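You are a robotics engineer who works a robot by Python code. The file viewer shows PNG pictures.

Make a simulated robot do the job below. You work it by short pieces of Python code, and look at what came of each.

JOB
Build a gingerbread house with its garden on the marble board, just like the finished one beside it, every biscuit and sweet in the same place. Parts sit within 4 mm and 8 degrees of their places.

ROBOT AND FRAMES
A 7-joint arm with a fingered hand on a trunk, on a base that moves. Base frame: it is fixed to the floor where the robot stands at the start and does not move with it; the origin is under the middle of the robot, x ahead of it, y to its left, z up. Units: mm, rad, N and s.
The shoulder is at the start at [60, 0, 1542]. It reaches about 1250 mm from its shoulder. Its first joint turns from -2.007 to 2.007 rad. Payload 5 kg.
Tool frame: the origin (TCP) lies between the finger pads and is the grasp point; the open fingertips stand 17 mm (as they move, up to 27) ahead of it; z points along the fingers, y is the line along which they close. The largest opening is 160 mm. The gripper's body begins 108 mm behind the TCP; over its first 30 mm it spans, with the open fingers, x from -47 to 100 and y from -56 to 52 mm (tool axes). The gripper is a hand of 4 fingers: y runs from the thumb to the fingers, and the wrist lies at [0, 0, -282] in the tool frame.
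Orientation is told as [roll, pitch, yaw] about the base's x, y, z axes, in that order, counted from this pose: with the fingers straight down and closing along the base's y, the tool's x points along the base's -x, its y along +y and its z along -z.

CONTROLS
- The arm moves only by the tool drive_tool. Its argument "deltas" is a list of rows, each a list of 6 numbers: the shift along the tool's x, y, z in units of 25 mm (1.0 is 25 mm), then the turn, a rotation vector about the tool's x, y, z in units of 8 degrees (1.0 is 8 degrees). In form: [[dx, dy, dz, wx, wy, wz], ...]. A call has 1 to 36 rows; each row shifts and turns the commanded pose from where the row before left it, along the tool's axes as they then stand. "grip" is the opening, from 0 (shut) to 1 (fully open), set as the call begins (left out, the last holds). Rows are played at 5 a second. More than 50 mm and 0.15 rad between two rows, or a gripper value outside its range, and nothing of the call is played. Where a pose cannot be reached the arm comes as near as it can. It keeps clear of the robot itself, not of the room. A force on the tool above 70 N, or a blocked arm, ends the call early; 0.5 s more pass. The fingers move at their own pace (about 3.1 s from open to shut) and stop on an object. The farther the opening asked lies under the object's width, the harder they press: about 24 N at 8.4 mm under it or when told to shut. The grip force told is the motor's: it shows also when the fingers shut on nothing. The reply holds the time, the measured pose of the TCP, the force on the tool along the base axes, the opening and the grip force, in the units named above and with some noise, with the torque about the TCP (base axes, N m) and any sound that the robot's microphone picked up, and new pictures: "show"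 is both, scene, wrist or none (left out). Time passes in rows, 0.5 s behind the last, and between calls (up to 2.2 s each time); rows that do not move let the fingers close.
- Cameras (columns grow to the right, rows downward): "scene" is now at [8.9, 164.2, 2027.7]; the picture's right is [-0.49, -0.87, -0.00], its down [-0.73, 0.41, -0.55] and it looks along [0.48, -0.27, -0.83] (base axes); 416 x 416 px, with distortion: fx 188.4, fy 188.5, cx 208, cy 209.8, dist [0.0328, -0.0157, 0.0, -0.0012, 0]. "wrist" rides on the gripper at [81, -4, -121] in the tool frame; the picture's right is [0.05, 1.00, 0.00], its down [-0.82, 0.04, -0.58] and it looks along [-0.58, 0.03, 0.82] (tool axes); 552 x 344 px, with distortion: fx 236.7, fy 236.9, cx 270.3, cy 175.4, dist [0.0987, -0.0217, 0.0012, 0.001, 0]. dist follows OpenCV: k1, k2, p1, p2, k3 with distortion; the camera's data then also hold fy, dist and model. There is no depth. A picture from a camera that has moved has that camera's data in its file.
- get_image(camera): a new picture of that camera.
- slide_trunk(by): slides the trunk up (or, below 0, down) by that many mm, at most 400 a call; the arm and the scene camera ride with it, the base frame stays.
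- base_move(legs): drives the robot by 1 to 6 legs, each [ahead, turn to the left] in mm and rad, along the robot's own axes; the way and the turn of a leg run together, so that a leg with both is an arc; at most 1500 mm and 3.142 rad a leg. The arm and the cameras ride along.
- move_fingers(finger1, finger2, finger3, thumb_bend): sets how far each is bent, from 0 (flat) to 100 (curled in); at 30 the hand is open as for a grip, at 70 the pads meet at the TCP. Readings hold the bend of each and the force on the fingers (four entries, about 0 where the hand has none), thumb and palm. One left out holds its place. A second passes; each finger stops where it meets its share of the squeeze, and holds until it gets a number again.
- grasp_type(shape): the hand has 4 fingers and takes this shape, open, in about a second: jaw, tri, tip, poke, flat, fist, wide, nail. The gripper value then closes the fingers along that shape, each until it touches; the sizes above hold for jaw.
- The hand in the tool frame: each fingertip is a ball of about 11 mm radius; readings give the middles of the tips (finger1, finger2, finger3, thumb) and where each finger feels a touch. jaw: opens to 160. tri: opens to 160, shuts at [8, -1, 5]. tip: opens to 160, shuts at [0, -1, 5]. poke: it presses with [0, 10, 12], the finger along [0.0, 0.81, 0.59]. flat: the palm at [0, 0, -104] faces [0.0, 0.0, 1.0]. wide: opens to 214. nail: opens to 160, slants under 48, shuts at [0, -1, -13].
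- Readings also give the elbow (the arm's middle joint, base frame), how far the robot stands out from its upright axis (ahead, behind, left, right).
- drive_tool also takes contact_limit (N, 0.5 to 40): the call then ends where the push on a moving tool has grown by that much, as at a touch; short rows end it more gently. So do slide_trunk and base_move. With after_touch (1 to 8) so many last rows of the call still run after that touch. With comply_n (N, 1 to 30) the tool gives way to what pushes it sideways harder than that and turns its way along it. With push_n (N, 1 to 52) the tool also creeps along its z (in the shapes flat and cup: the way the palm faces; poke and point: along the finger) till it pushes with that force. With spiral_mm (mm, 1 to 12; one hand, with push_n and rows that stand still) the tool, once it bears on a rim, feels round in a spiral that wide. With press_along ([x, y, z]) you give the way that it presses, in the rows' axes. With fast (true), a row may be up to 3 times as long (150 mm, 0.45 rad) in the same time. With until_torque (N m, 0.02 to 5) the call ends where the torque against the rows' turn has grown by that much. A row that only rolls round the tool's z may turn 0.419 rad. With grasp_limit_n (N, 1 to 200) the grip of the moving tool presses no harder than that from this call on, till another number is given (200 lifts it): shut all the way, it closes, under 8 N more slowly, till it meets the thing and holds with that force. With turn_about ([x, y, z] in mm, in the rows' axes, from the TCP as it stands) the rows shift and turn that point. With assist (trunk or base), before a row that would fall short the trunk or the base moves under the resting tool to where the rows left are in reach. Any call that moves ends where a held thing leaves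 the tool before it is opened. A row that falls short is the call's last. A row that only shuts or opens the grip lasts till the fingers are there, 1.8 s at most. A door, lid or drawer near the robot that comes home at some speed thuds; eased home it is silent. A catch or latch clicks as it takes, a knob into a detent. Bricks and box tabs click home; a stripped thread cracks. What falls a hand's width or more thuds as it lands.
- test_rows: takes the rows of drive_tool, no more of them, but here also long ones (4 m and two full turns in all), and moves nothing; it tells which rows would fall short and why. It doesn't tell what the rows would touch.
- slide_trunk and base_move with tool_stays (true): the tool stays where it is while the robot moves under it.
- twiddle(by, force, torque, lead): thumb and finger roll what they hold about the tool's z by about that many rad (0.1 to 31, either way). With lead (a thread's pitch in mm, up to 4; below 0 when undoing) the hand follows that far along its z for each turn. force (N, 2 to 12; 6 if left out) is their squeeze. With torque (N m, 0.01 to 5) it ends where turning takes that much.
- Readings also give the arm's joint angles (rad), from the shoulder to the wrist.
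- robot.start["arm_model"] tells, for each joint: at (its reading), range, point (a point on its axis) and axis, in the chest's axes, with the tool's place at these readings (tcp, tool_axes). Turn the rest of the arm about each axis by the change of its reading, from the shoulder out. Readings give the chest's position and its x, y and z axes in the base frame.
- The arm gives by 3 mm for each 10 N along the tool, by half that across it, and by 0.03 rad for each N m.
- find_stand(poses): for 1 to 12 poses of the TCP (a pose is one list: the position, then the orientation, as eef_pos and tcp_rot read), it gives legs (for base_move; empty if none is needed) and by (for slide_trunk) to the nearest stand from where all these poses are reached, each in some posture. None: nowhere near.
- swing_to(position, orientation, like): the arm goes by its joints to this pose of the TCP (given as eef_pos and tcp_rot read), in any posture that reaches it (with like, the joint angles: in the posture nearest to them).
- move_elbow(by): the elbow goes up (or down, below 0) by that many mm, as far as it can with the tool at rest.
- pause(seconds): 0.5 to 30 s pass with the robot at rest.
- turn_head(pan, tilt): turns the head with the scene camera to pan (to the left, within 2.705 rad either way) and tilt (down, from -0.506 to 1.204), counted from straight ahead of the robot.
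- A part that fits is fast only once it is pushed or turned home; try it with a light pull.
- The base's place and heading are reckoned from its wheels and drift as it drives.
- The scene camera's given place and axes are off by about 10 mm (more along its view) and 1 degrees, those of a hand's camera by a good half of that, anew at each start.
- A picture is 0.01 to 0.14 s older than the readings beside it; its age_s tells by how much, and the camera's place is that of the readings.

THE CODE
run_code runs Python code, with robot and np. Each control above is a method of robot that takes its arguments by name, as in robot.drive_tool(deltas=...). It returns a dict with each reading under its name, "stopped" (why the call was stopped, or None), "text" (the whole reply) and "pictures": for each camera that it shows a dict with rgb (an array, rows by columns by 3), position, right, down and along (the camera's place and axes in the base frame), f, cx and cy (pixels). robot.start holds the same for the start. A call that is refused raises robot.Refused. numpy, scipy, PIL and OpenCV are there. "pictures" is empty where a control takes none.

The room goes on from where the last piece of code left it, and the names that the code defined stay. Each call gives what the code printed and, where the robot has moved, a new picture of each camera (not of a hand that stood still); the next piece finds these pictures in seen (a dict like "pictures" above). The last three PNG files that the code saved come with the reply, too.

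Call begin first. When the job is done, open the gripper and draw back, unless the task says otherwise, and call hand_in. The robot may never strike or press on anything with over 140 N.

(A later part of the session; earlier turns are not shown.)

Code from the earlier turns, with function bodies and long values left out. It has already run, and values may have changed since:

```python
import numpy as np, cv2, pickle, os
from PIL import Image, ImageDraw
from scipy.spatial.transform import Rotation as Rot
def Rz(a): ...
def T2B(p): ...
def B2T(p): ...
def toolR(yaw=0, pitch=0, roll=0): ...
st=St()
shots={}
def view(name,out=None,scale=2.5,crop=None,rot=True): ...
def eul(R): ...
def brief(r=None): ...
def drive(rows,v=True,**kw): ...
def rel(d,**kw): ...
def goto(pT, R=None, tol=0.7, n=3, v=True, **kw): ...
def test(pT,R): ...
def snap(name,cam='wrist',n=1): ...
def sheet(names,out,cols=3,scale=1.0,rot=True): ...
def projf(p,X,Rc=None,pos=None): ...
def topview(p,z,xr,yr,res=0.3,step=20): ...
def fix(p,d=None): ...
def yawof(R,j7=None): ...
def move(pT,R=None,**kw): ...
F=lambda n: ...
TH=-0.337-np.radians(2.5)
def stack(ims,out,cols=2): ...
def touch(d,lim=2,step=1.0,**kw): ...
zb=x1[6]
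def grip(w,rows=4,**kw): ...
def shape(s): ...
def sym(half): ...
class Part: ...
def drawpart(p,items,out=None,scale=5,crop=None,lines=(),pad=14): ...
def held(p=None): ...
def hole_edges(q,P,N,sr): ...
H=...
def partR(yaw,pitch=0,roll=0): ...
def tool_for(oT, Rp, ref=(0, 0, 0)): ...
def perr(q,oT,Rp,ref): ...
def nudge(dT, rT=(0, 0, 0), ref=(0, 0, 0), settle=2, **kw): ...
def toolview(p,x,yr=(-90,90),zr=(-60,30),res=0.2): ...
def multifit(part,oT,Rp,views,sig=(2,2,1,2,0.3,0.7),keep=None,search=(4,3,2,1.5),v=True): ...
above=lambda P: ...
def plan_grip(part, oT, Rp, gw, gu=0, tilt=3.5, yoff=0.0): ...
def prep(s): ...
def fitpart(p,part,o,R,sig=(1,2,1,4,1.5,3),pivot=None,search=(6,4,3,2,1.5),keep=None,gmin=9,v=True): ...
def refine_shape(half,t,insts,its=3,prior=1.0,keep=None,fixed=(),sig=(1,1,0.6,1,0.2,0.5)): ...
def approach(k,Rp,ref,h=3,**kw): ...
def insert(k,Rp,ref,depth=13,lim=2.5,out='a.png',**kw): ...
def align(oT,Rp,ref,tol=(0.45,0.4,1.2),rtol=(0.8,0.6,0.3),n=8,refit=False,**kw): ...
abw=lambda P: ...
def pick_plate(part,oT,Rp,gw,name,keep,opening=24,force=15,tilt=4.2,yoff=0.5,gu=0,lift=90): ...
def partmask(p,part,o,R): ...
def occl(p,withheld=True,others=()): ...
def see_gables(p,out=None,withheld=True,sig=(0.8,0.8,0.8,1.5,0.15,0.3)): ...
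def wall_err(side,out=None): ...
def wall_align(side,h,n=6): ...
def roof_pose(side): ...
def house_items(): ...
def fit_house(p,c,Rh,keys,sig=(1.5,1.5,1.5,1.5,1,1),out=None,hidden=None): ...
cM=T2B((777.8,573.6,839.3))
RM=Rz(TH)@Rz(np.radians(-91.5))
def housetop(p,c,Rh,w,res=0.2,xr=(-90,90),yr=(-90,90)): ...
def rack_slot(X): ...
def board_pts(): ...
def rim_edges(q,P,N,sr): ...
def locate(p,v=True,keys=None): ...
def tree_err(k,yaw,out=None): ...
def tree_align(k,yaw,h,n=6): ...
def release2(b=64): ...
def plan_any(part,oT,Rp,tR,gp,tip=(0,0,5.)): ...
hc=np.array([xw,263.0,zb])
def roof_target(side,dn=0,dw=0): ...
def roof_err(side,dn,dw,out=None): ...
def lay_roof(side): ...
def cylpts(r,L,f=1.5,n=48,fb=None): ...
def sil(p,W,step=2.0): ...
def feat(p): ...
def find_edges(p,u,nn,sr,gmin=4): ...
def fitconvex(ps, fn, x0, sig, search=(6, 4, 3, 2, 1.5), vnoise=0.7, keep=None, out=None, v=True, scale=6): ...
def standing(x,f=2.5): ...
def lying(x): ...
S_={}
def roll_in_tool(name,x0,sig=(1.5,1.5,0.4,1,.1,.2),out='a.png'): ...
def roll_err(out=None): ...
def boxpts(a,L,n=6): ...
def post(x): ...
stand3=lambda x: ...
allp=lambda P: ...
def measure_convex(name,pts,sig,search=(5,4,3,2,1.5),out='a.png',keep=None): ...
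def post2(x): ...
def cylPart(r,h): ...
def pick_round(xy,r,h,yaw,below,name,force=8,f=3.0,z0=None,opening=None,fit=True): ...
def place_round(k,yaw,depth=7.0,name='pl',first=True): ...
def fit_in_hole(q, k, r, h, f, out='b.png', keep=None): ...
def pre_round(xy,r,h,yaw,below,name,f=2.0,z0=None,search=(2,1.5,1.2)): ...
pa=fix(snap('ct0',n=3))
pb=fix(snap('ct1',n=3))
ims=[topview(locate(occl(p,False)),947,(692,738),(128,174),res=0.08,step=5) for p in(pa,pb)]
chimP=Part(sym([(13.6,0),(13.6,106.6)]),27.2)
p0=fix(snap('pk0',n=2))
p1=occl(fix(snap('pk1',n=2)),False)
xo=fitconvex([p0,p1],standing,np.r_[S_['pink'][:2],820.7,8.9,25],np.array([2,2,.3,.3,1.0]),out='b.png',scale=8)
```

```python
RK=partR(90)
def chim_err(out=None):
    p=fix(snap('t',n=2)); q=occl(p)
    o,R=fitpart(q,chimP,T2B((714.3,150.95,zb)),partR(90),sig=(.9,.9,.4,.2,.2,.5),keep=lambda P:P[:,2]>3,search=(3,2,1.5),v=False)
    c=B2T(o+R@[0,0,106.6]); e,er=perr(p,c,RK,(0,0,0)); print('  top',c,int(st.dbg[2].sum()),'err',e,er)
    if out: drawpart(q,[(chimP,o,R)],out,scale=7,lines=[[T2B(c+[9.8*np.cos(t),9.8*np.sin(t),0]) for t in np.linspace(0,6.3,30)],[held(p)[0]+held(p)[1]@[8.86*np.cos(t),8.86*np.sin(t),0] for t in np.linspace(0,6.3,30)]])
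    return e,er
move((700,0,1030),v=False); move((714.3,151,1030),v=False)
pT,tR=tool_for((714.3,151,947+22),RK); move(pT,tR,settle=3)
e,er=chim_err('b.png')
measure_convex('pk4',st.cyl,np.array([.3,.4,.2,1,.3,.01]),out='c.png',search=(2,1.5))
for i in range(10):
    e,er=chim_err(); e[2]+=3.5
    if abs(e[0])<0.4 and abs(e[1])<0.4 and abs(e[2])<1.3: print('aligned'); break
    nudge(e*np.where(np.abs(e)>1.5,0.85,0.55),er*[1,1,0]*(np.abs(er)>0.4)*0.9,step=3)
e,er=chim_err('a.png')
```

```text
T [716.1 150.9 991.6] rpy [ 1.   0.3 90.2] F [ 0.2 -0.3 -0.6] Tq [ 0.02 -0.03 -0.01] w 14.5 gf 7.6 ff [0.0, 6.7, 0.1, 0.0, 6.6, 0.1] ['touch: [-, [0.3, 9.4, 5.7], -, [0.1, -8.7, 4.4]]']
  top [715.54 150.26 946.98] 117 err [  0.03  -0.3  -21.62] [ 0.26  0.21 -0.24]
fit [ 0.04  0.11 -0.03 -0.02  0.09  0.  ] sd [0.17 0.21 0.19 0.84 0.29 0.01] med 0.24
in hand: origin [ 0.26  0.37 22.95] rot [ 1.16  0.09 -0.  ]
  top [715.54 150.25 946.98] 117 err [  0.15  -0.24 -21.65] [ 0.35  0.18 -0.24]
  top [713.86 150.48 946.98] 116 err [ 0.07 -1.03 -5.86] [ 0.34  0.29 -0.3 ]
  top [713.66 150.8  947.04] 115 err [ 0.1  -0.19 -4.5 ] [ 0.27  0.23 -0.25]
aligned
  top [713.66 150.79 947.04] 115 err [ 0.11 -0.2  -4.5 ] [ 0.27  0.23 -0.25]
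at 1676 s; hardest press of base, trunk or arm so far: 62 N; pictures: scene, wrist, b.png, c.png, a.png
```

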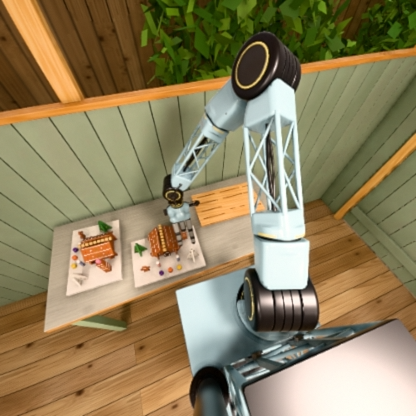

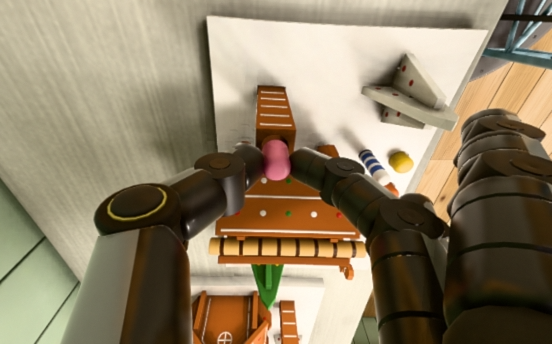

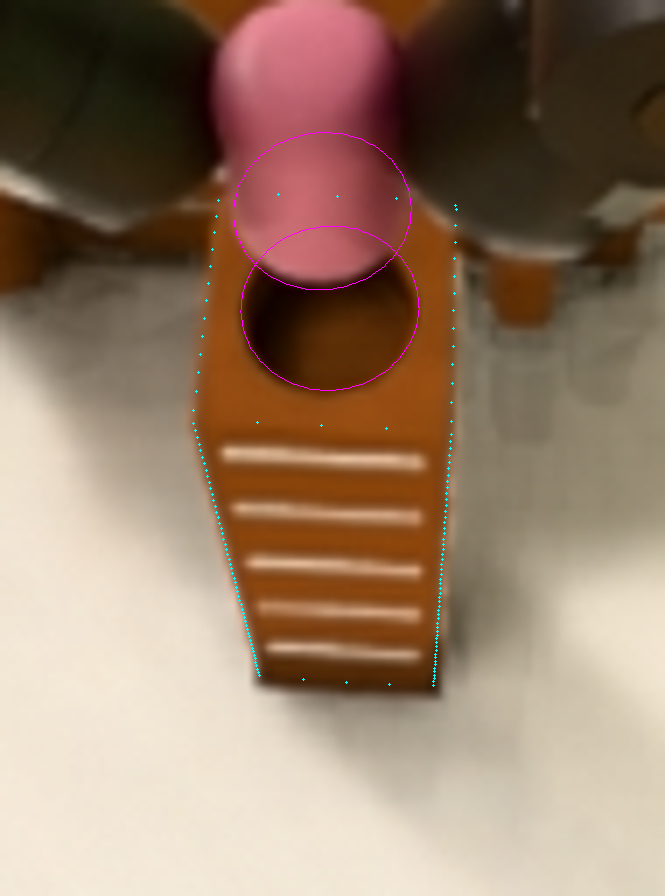

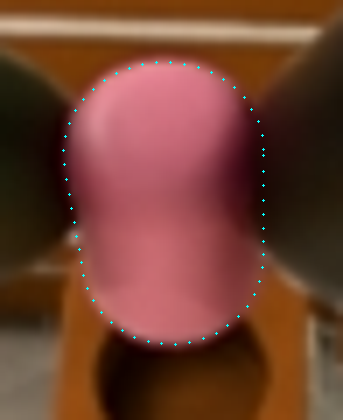

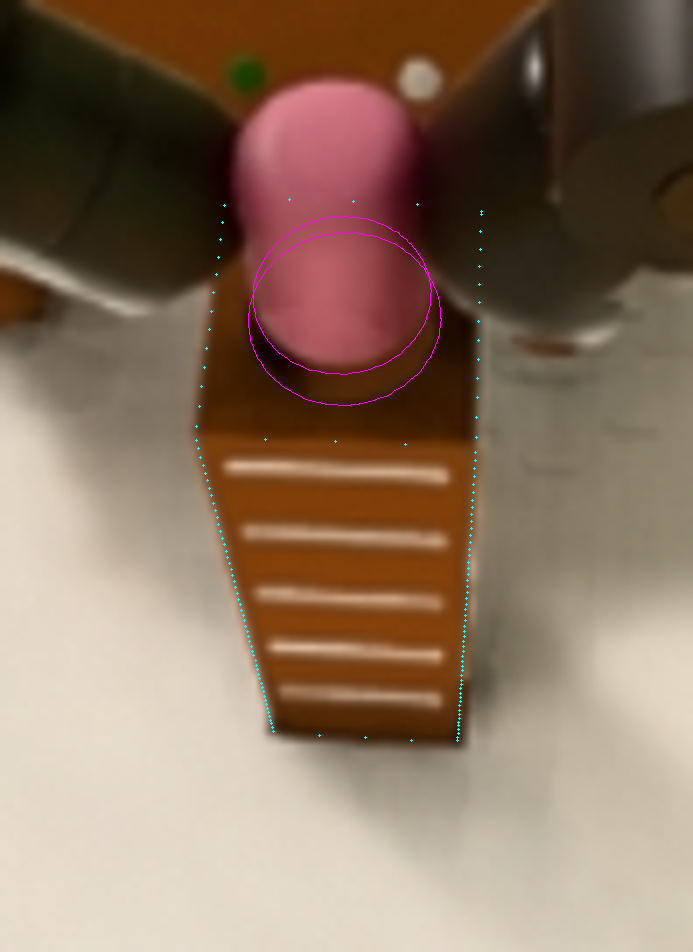

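```python
r=touch((0,0.2,-13.5),lim=1.8,step=1.0)
e,er=chim_err('a.png')
```

```text
T [714.5 151.  961.5] rpy [ 1.   0.2 90.2] F [0.7 0.2 0.5] Tq [ 0.01 -0.01  0.02] w 14.5 gf 8.2 ff [0.0, 6.6, 0.1, 0.0, 6.6, 0.0] ['touch: [-, [-0.1, 8.7, 5.8], -, [-1.0, -9.0, 4.3]]']
  top [714.13 150.68 947.02] 104 err [0.34 0.04 8.46] [ 0.33  0.18 -0.21]
at 1679 s; hardest press of base, trunk or arm so far: 62 N; pictures: scene, wrist, a.png
```

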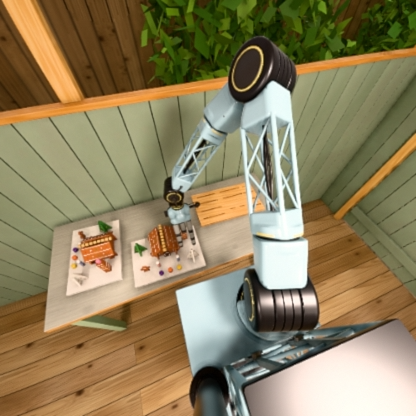

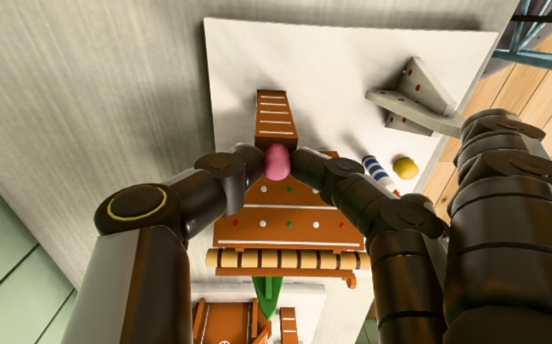

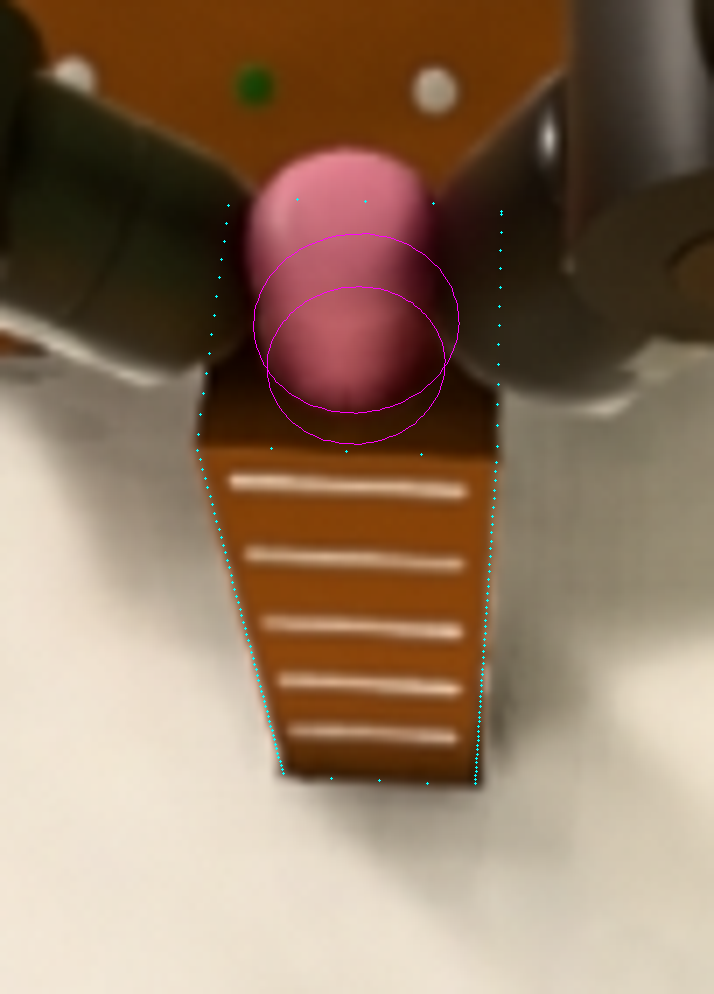

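```python
grip(30)
rel((0,0,12),step=3,v=False); rel((0,0,35),step=10,settle=2)
snap('f0',n=2); view('f0','a.png',scale=2)
move((714,151,1070),v=False)
print([n for n in shots if n.startswith('m') and len(n)==2]); print(cM,RM)
for n in ['m1','m2','m3','m4','m5','m6','m7']:
    p=F(n); print(n,B2T(p['tcp']),yawof(p['tR']), B2T(p['along']))
sheet(['m1','m2','m3','m4','m5','m6','m7'],'b.png',cols=3)
print(hc)
```

```text
T [714.6 151.1 961.4] rpy [ 1.   0.2 90.2] F [-0.1 -0.3 -0.4] Tq [ 0.02 -0.01  0.03] w 29.6 gf 0.1 ff [0.1, 0.0, 0.0, 0.0, 0.1, 0.0] 
T [ 714.   150.  1008.6] rpy [ 0.9  0.3 90.3] F [-0.2 -0.3  0.1] Tq [-0.01  0.01  0.05] w 29.6 gf 0.1 ff [0.0, 0.0, 0.0, 0.0, 0.0, 0.0] 
['m0', 'm1', 'm2', 'm3', 'm4', 'm5', 'm6', 'm7']
[935.23 243.59 839.3 ] [[-0.4   0.92  0.  ]
 [-0.92 -0.4   0.  ]
 [ 0.    0.    1.  ]]
m1 [ 772.6   852.24 1120.47] 272.4269429128314 [ 0.06 -0.57 -0.82]
m2 [ 772.17  875.39 1001.25] 272.60673939202405 [ 0.07 -0.76 -0.65]
m3 [ 776.3   752.98 1009.89] 272.2335720665712 [ 0.07 -0.76 -0.65]
m4 [ 780.38  674.78 1029.4 ] 272.59597543285633 [ 0.05 -0.25 -0.97]
m5 [ 784.43  593.14 1029.83] 272.55645893691053 [ 0.04 -0.08 -1.  ]
m6 [ 790.56  444.9  1009.34] 92.11044837858162 [-0.06  0.82 -0.58]
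m7 [ 592.11  597.07 1009.26] 2.95096761320368 [ 0.81  0.08 -0.59]
[694.95 263.   840.4 ]
at 1685 s; hardest press of base, trunk or arm so far: 62 N; pictures: scene, wrist, a.png, b.png
```

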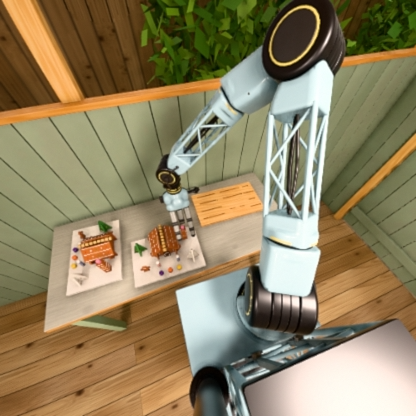

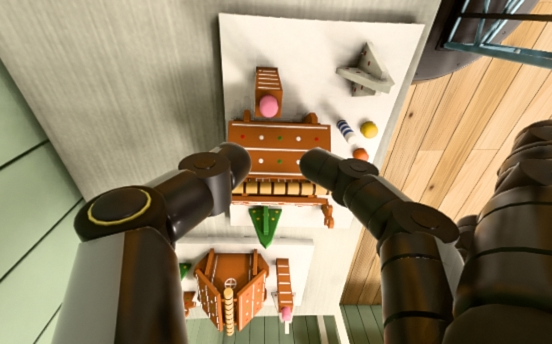

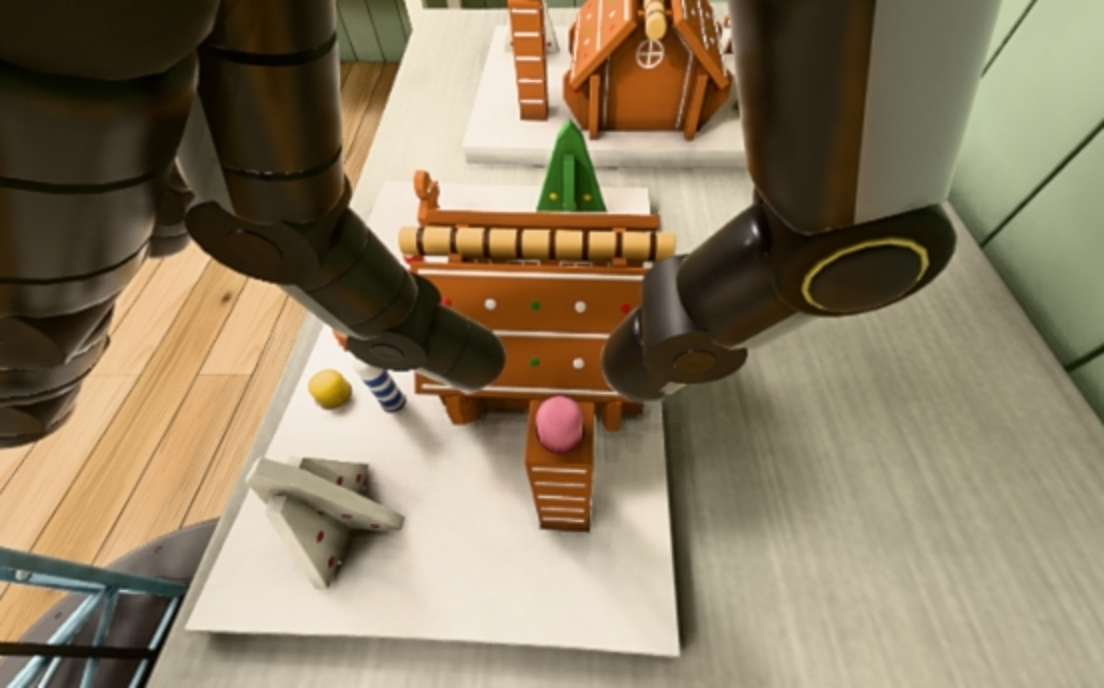

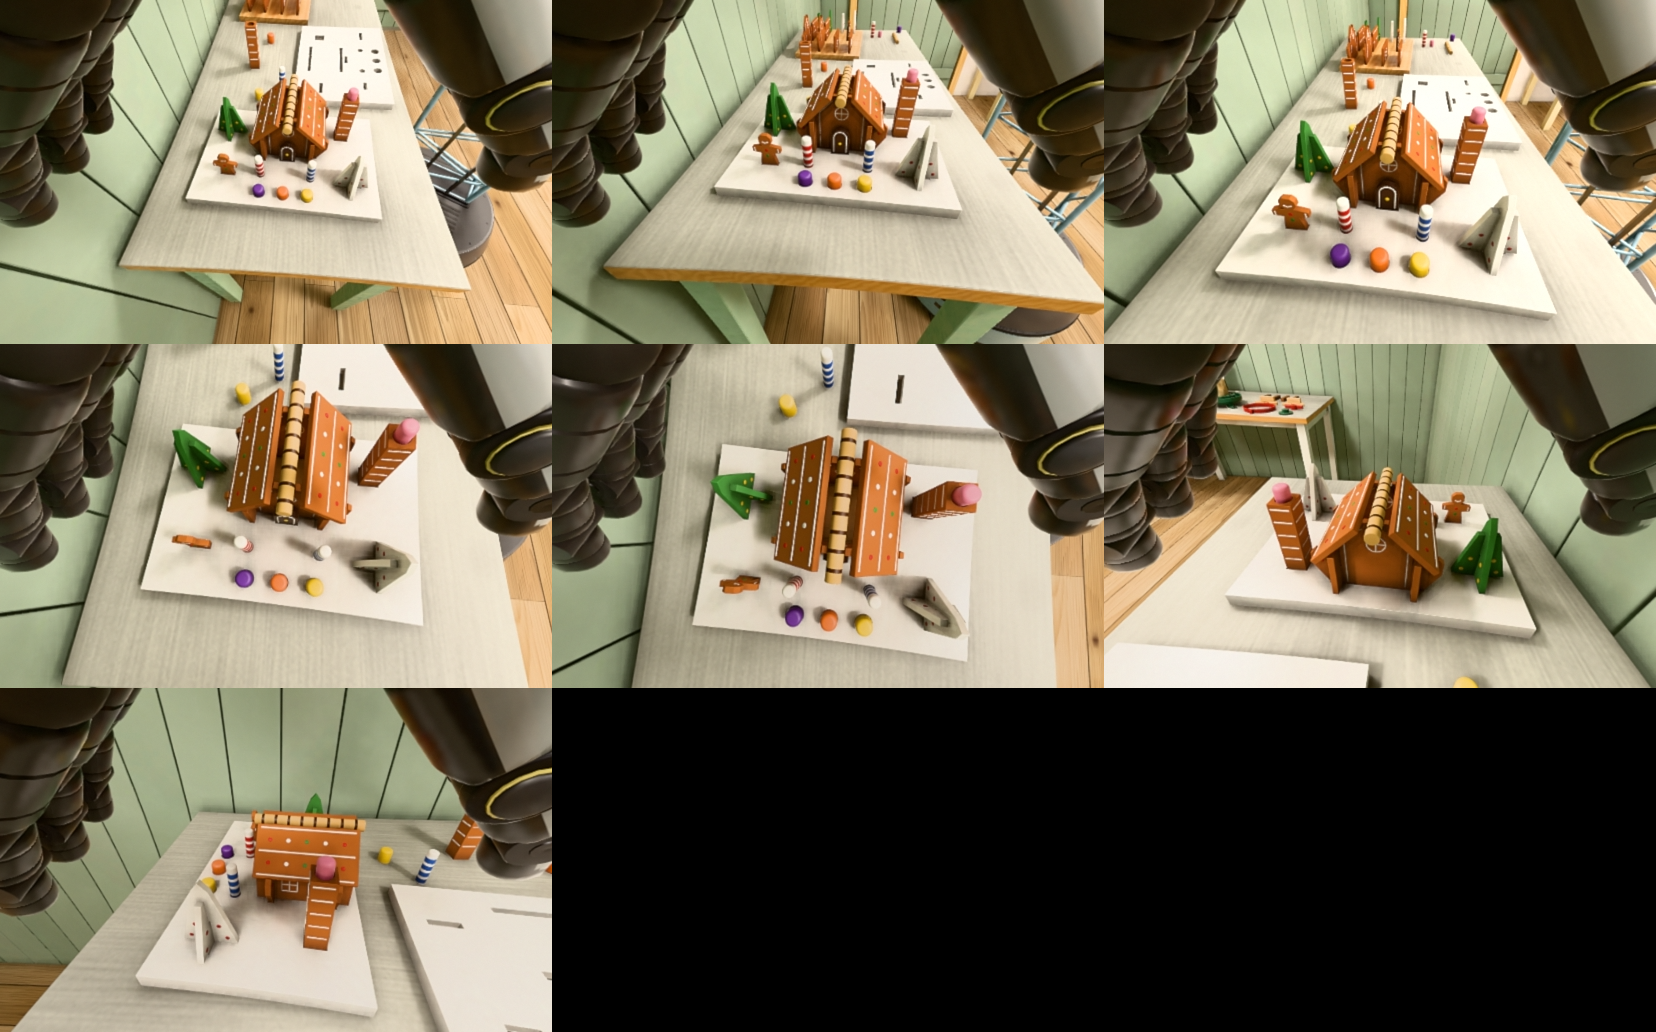

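```python
Rme=Rz(TH); cme=T2B(hc); A_=Rme@RM.T
eq={}
for n in ['m3','m4','m5','m6','m7']:
    p=F(n); pos=cme+A_@(p['tcp']-cM); R=A_@p['tR']; eq[n]=(B2T(pos),R)
    print(n,B2T(pos),round(float(yawof(R)),1),B2T(R[:,2]), test(B2T(pos)+[0,0,0],R).split('\n')[0][:150])
```

```text
m3 [ 515.67  256.81 1010.99] 3.7 [ 0.26  0.02 -0.97] would fall short: row 9, 10, 11, 12 (row 9: joint 4 at its end (1 is at the shoulder); short by 17.0 mm and 0.105 rad; the last pose is in reach with 
m4 [ 593.74  262.93 1030.5 ] 4.1 [-0.34 -0.02 -0.94] every row is in reach
m5 [ 675.24  269.12 1030.93] 4.1 [-0.5  -0.04 -0.87] every row is in reach
m6 [ 823.28  279.12 1010.44] 183.6 [-0.34 -0.02 -0.94] every row is in reach
m7 [ 676.35   76.76 1010.36] 94.5 [-0.03  0.33 -0.94] every row is in reach
at 1685 s; hardest press of base, trunk or arm so far: 62 N; pictures: scene, wrist
```

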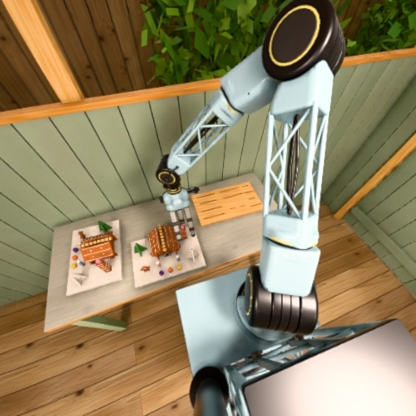

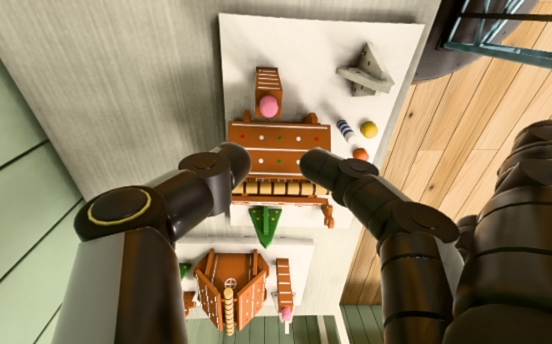

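```python
shape('wide')
for n in ['m7','m6','m5','m4']:
    P,R=eq[n]
    move(P*[1,1,0]+[0,0,1065],R,v=False); goto(P,R,v=False); drive([[0]*6]*2,v=False); snap('g'+n,n=3); brief(st.r)
    move(P*[1,1,0]+[0,0,1065],R,v=False)
def pair(ns,out,crop=(90,20,470,330),sc=2):
    W=(crop[2]-crop[0])*sc; Hh=(crop[3]-crop[1])*sc; S=Image.new('RGB',(2*W,Hh*len(ns)))
    for i,n in enumerate(ns):
        for j,k in enumerate([n,'g'+n]):
            S.paste(Image.fromarray(shots[k]['rgb']).rotate(180).crop(crop).resize((W,Hh),Image.BICUBIC),(j*W,i*Hh))
    S.save(out)
pair(['m4','m5'],'a.png'); pair(['m6','m7'],'b.png')
```

```text
T [ 675.9   77.2 1010.1] rpy [ -0.  -19.3  94.2] F [-0.1 -0.2 -0.3] Tq [0.03 0.02 0.01] w 213.1 gf 0.1 ff [0.0, 0.0, 0.0, 0.1, 0.0, 0.1] 
T [ 824.1  279.  1011.3] rpy [   0.3  -20.1 -176.5] F [-0.2  0.1  0. ] Tq [-0.02 -0.03  0.07] w 213.1 gf 0.1 ff [0.0, 0.1, 0.1, 0.0, 0.0, 0.0] 
T [ 675.1  268.6 1029.3] rpy [ 0.1 30.1  4.2] F [-0.1  0.2  0.1] Tq [ 0.   -0.03 -0.02] w 213.1 gf 0.1 ff [0.0, 0.0, 0.0, 0.0, 0.0, 0.0] 
T [ 593.9  262.5 1030.5] rpy [ 0.4 19.8  4.3] F [ 0.2 -0.2  0.1] Tq [-0.02 -0.03  0.  ] w 213.1 gf 0.0 ff [0.1, 0.0, 0.1, 0.0, 0.0, 0.0]
at 1717 s; hardest press of base, trunk or arm so far: 62 N; pictures: scene, wrist, a.png, b.png
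```

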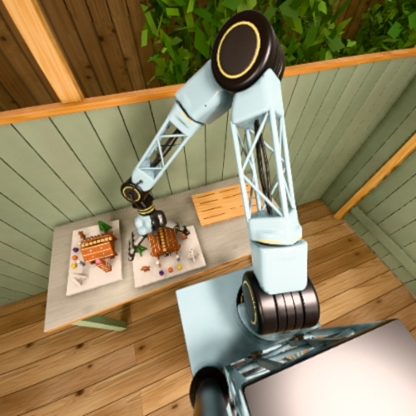

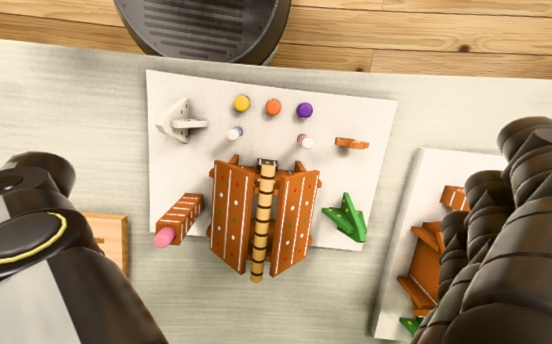

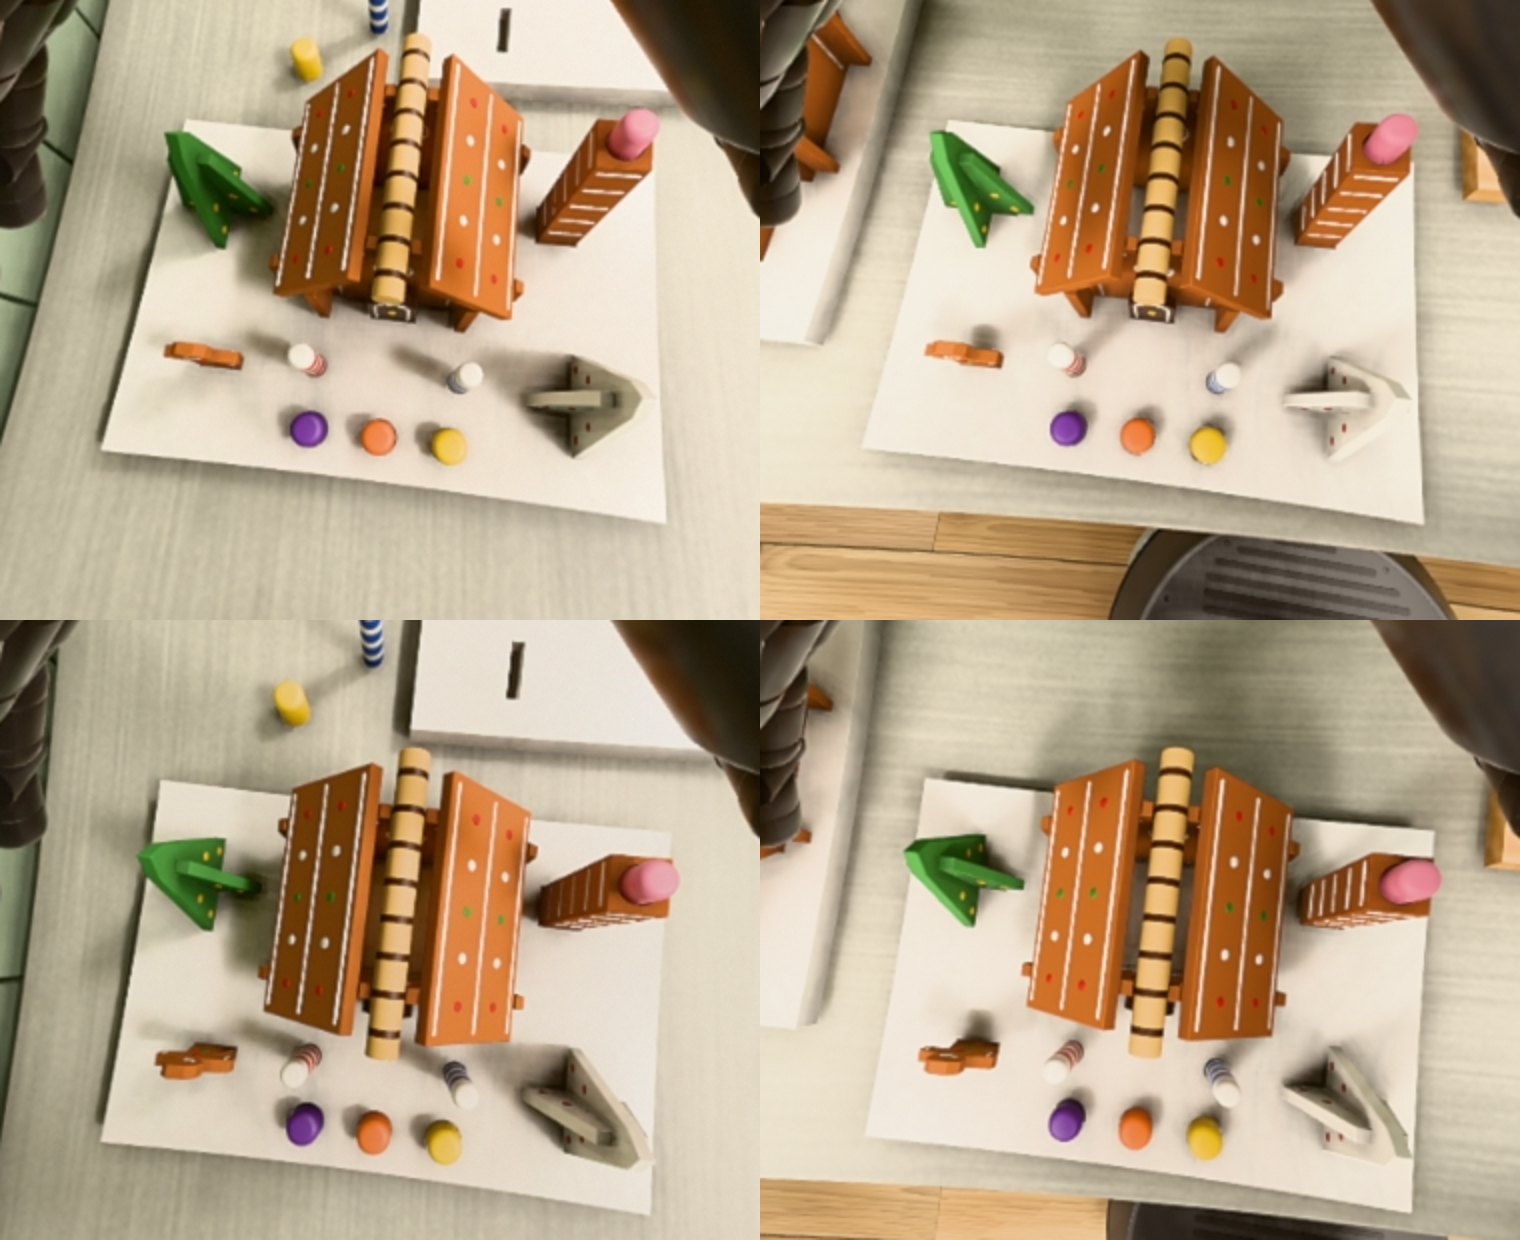

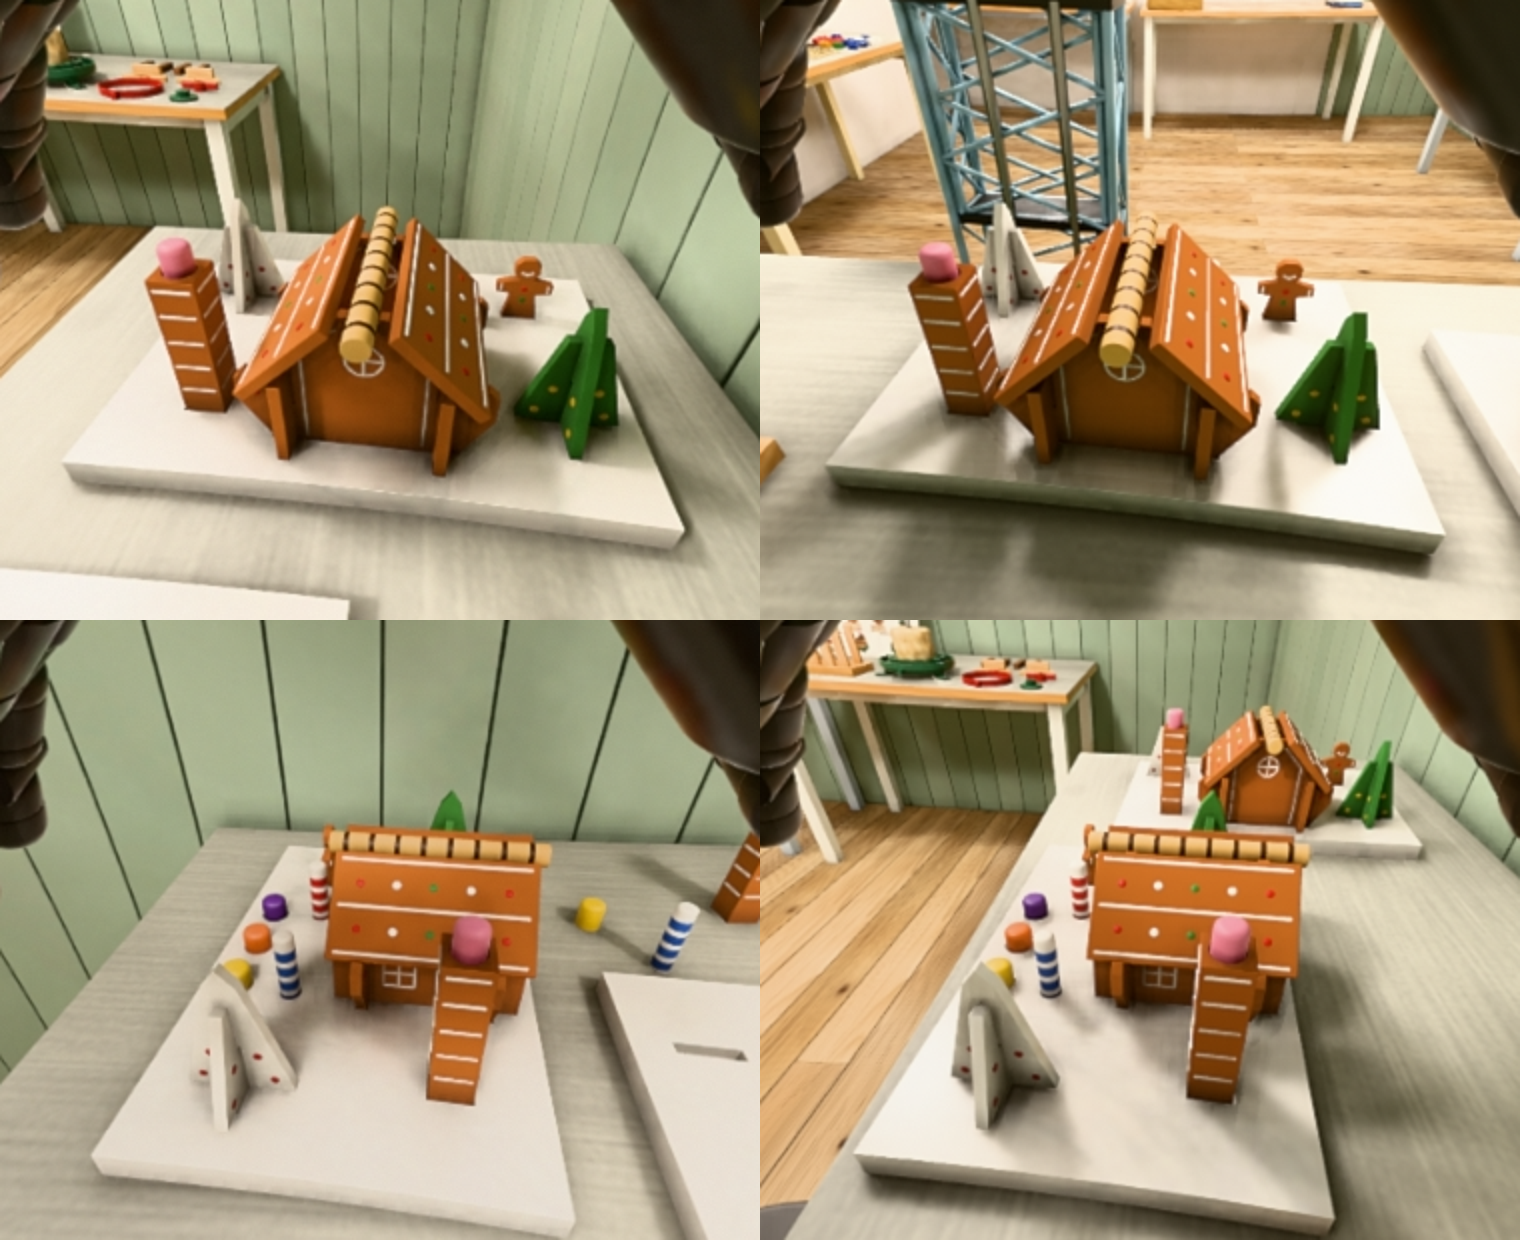

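```python
def edges(im):
    g=cv2.cvtColor(im,cv2.COLOR_RGB2LAB).astype(np.float32); g=cv2.GaussianBlur(g,(0,0),0.7)
    m=sum(w*(cv2.Sobel(g[...,i],cv2.CV_32F,1,0)**2+cv2.Sobel(g[...,i],cv2.CV_32F,0,1)**2) for i,w in enumerate((0.25,2,2)))
    return np.sqrt(m)
pts={'purple':(*H['purple'][:2],zb+12),'orange':(*H['orange'][:2],zb+12),'yellow':(*H['yellow'][:2],zb+12),'red':(*H['red'][:2],zb+35),'blue':(*H['blue'][:2],zb+35),'man':(*H['man'][:2],zb+35),'pink':(714.5,151,958),'chim':(714.5,151,900),'rollF':(624,263,944),'rollB':(766,263,944),'green':(*H['green'][:2],zb+50),'white':(*H['white'][:2],zb+50),'door':(636,263,870),'roofL':(695,310,915),'roofR':(695,216,915)}
tiles=[]
for n in ['m4','m5','m6','m7']:
    a=edges(shots[n]['rgb']); b=edges(shots['g'+n]['rgb']); pg=F('g'+n); sh={}
    for k,P in pts.items():
        uv=projf(pg,T2B(P)[None])[0]; u,v=np.round(uv).astype(int); r=13; s=6
        if not(r+s<u<552-r-s and r+s<v<344-r-s): continue
        T_=np.minimum(b[v-r:v+r+1,u-r:u+r+1],120); S=np.minimum(a[v-r-s:v+r+s+1,u-r-s:u+r+s+1],120)
        c=cv2.matchTemplate(cv2.resize(S,None,fx=4,fy=4,interpolation=cv2.INTER_CUBIC),cv2.resize(T_,None,fx=4,fy=4,interpolation=cv2.INTER_CUBIC),cv2.TM_CCOEFF_NORMED)
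        j,i=np.unravel_index(c.argmax(),c.shape); d=(T2B(P)-pg['position'])@pg['along']
        sh[k]=(np.array([i/4-s,j/4-s]),d/236.7,c.max())
    med=np.median([x[0] for x in sh.values()],0)
    print(n,'global px',med,{k:(round(float(np.linalg.norm(x[0]-med)*x[1]),1),round(float(x[2]),2)) for k,x in sh.items()})
    bb=cv2.warpAffine(b,np.float32([[1,0,med[0]],[0,1,med[1]]]),(552,344))
    im=np.dstack([np.clip(a*2.2,0,255),np.clip(bb*2.2,0,255),np.clip(bb*2.2,0,255)]).astype(np.uint8)
    tiles.append(Image.fromarray(im).rotate(180).crop((110,20,450,330)).resize((850,775),Image.BICUBIC))
S=Image.new('RGB',(1700,1550))
for i,t in enumerate(tiles): S.paste(t,(850*(i%2),775*(i//2)))
S.save('a.png')
```

```text
m4 global px [-0.25  0.25] {'purple': (1.0, 0.86), 'orange': (1.5, 0.81), 'yellow': (1.9, 0.79), 'red': (0.6, 0.69), 'blue': (0.9, 0.71), 'man': (1.0, 0.92), 'pink': (2.2, 0.82), 'chim': (1.4, 0.7), 'rollF': (0.3, 0.71), 'rollB': (2.2, 0.68), 'green': (3.0, 0.42), 'white': (7.2, 0.39), 'door': (0.0, 0.84), 'roofL': (0.9, 0.94), 'roofR': (0.3, 0.98)}
m5 global px [ 1.   -1.25] {'purple': (1.0, 0.89), 'orange': (1.7, 0.89), 'yellow': (1.9, 0.86), 'red': (0.0, 0.64), 'blue': (1.5, 0.52), 'man': (1.0, 0.91), 'pink': (0.9, 0.86), 'chim': (0.6, 0.55), 'rollF': (0.3, 0.92), 'rollB': (1.0, 0.82), 'green': (3.4, 0.52), 'white': (2.0, 0.46), 'door': (0.3, 0.86), 'roofL': (0.4, 0.95), 'roofR': (0.5, 0.98)}
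m6 global px [0.5  2.25] {'purple': (0.5, 0.93), 'orange': (0.0, 0.72), 'yellow': (1.1, 0.68), 'red': (0.4, 0.93), 'blue': (1.2, 0.67), 'man': (1.4, 0.93), 'pink': (1.9, 0.39), 'chim': (1.0, 0.74), 'rollF': (0.4, 0.43), 'rollB': (0.2, 0.81), 'green': (0.6, 0.86), 'white': (6.4, 0.25), 'door': (0.0, 0.72), 'roofL': (0.3, 0.93), 'roofR': (1.2, 0.88)}
m7 global px [0. 0.] {'purple': (0.7, 0.92), 'orange': (0.9, 0.89), 'yellow': (1.4, 0.82), 'red': (0.9, 0.94), 'blue': (0.7, 0.9), 'man': (0.0, 0.89), 'pink': (0.7, 0.93), 'chim': (0.6, 0.92), 'rollF': (0.0, 0.89), 'rollB': (0.7, 0.69), 'green': (0.0, 0.79), 'white': (1.7, 0.5), 'door': (1.6, 0.98), 'roofL': (0.8, 0.93), 'roofR': (0.0, 0.94)}
at 1717 s; hardest press of base, trunk or arm so far: 62 N; pictures: a.png
```

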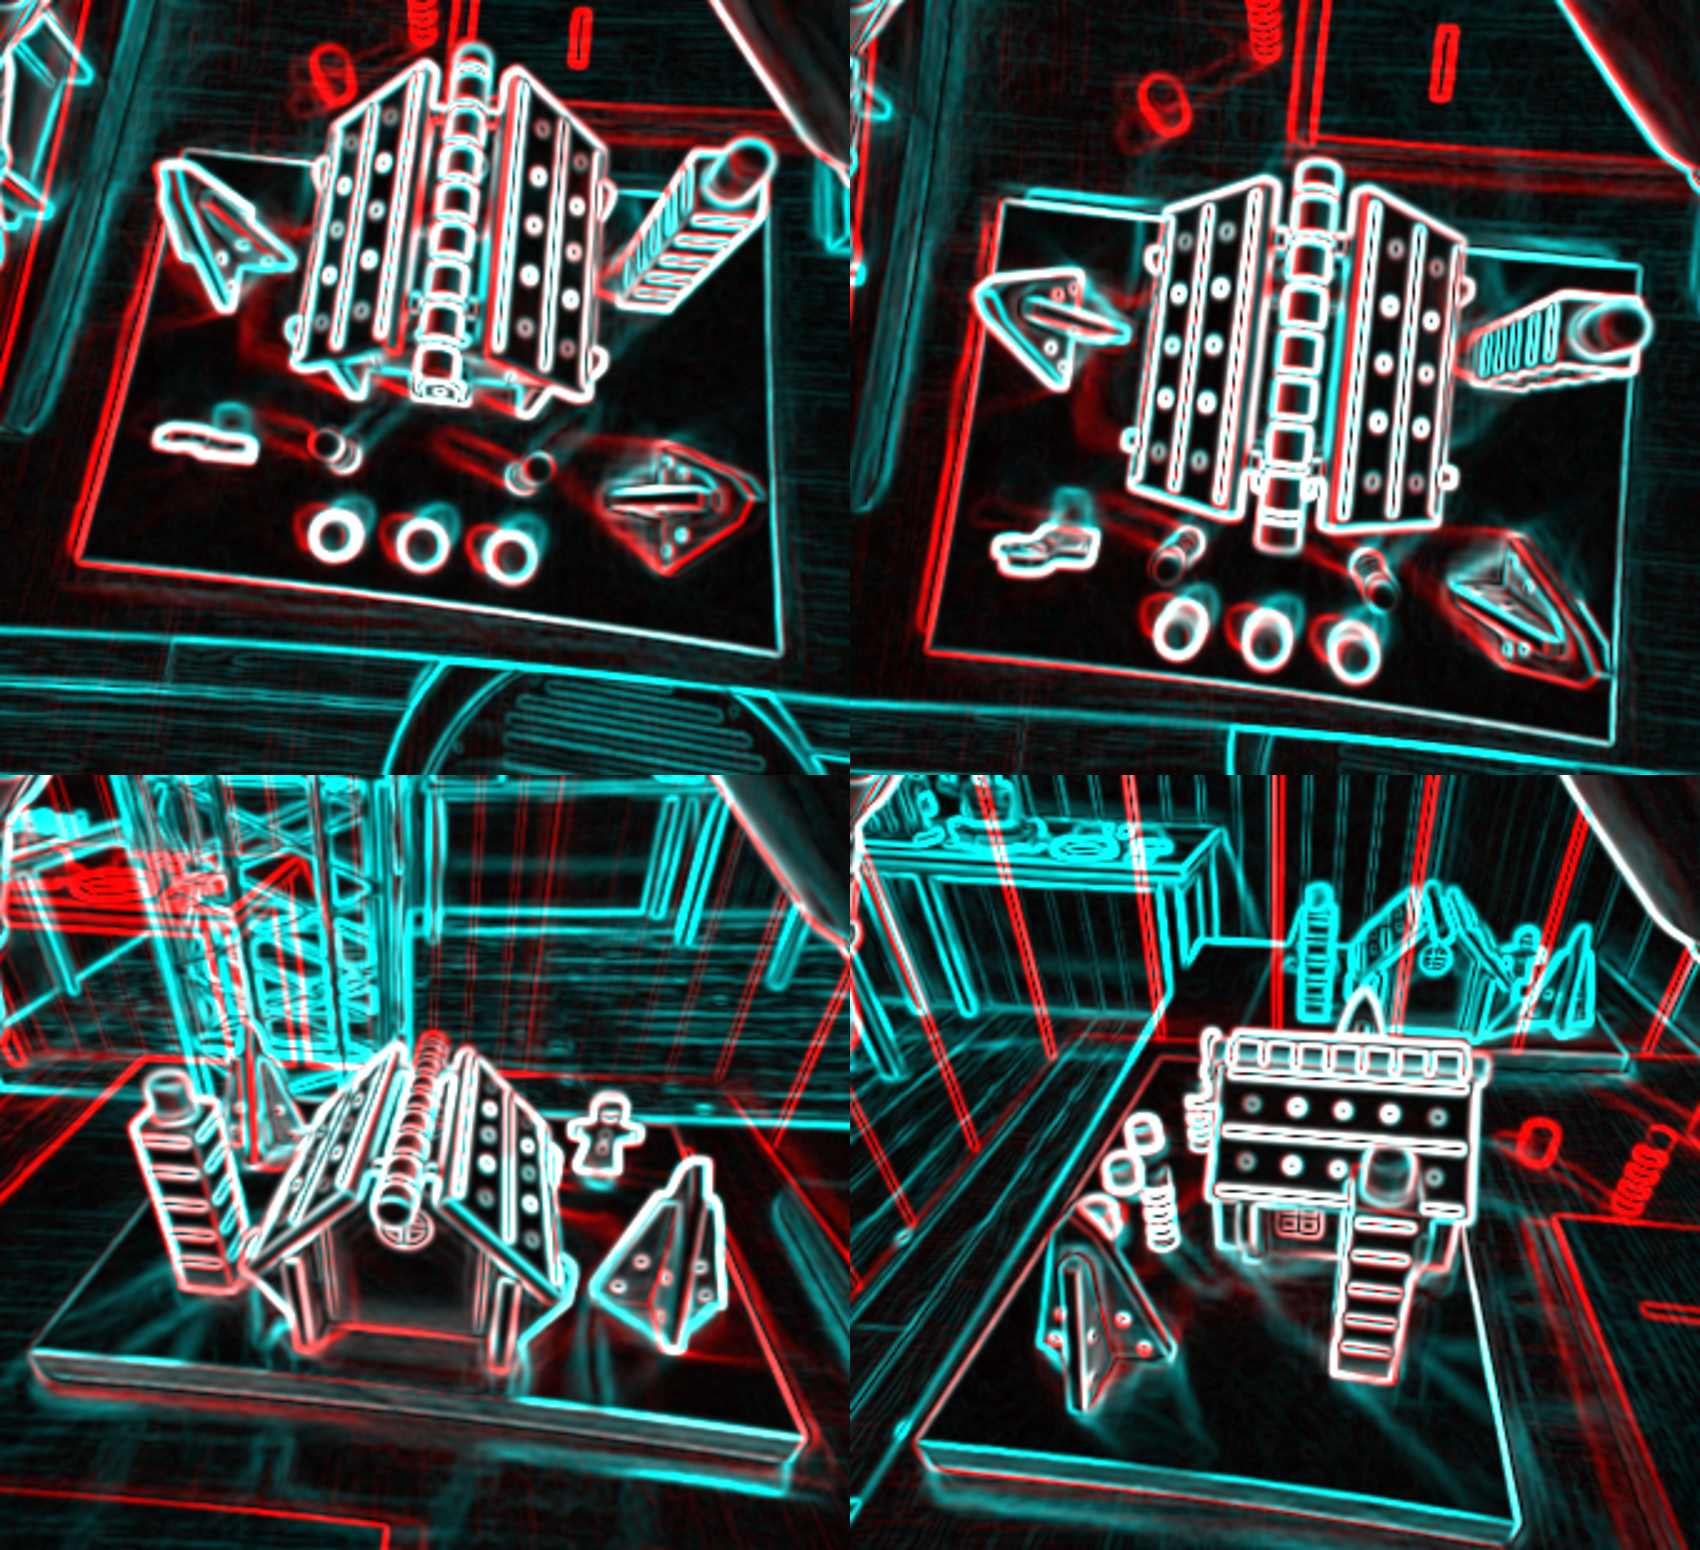

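```python
move((660,230,1110),toolR(30),v=False); move((700,-150,1110),toolR(90),settle=3)
shape('jaw'); r=drive([[0]*6]*4,grip=1.0)
r=robot.pause(seconds=3)
p=robot.get_image(camera='scene')['pictures']['scene']
Image.fromarray(p['rgb']).crop((40,170,310,330)).resize((1350,800),Image.BICUBIC).save('a.png')
print(r['text'])
```

```text
T [ 695.9 -149.4 1110.3] rpy [-0.2 -0.1 89.8] F [-0.2 -0.6  0. ] Tq [ 0.02 -0.02 -0.03] w 213.1 gf 0.1 ff [0.0, 0.0, 0.0, 0.0, 0.1, 0.1] 
T [ 696.  -149.  1110.2] rpy [-0.2 -0.1 89.7] F [ 0.2 -0.1  0. ] Tq [-0.02 -0.01 -0.02] w 160.1 gf 0.1 ff [0.0, 0.0, 0.0, 0.1, 0.1, 0.0] 
clock: 1726.3
eef_pos: [590.0, -397.0, 1110.4]
tcp_rot: [-0.004, -0.003, 1.186]
force: [-1.2, -0.4, -0.8]
mean force: [-0.03, -0.09, -0.1]
wrist_torque: [-0.03, 0.01, 0.02]
grip_width: 160.1
gripper_force: 0.0
shape: jaw
bend: [30.0, 30.0, 30.0, 26.0]
finger forces: [0.0, 0.0, 0.1, 0.0, 0.0, 0.1]
fingertips: [[30.6, 90.7, 6.4], [0.5, 91.1, 5.0], [-30.5, 91.1, 6.2], [-0.9, -93.4, 4.4]]
joint angles: [1.279, 0.768, 1.215, 2.279, 2.108, -0.857, 0.642]
elbow: [227.8, -453.0, 1675.1]
trunk travel left (down, up): [-683.0, 307.0]
robot x, y, heading: [165.1, -72.5, -0.392]
stands out: [625.0, 310.0, 350.0, 426.0]
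chest position: [166.5, -71.8, 1329.4]
chest axes: [[0.9256, -0.3786, -0.0001], [0.3786, 0.9256, 0.0001], [0.0, -0.0001, 1.0]]
head pan, tilt: [-0.302, 0.951]
hardest press of base, trunk or arm so far: 62 N
stops so far: 6
at 1726 s; hardest press of base, trunk or arm so far: 62 N; pictures: scene, wrist, a.png
```

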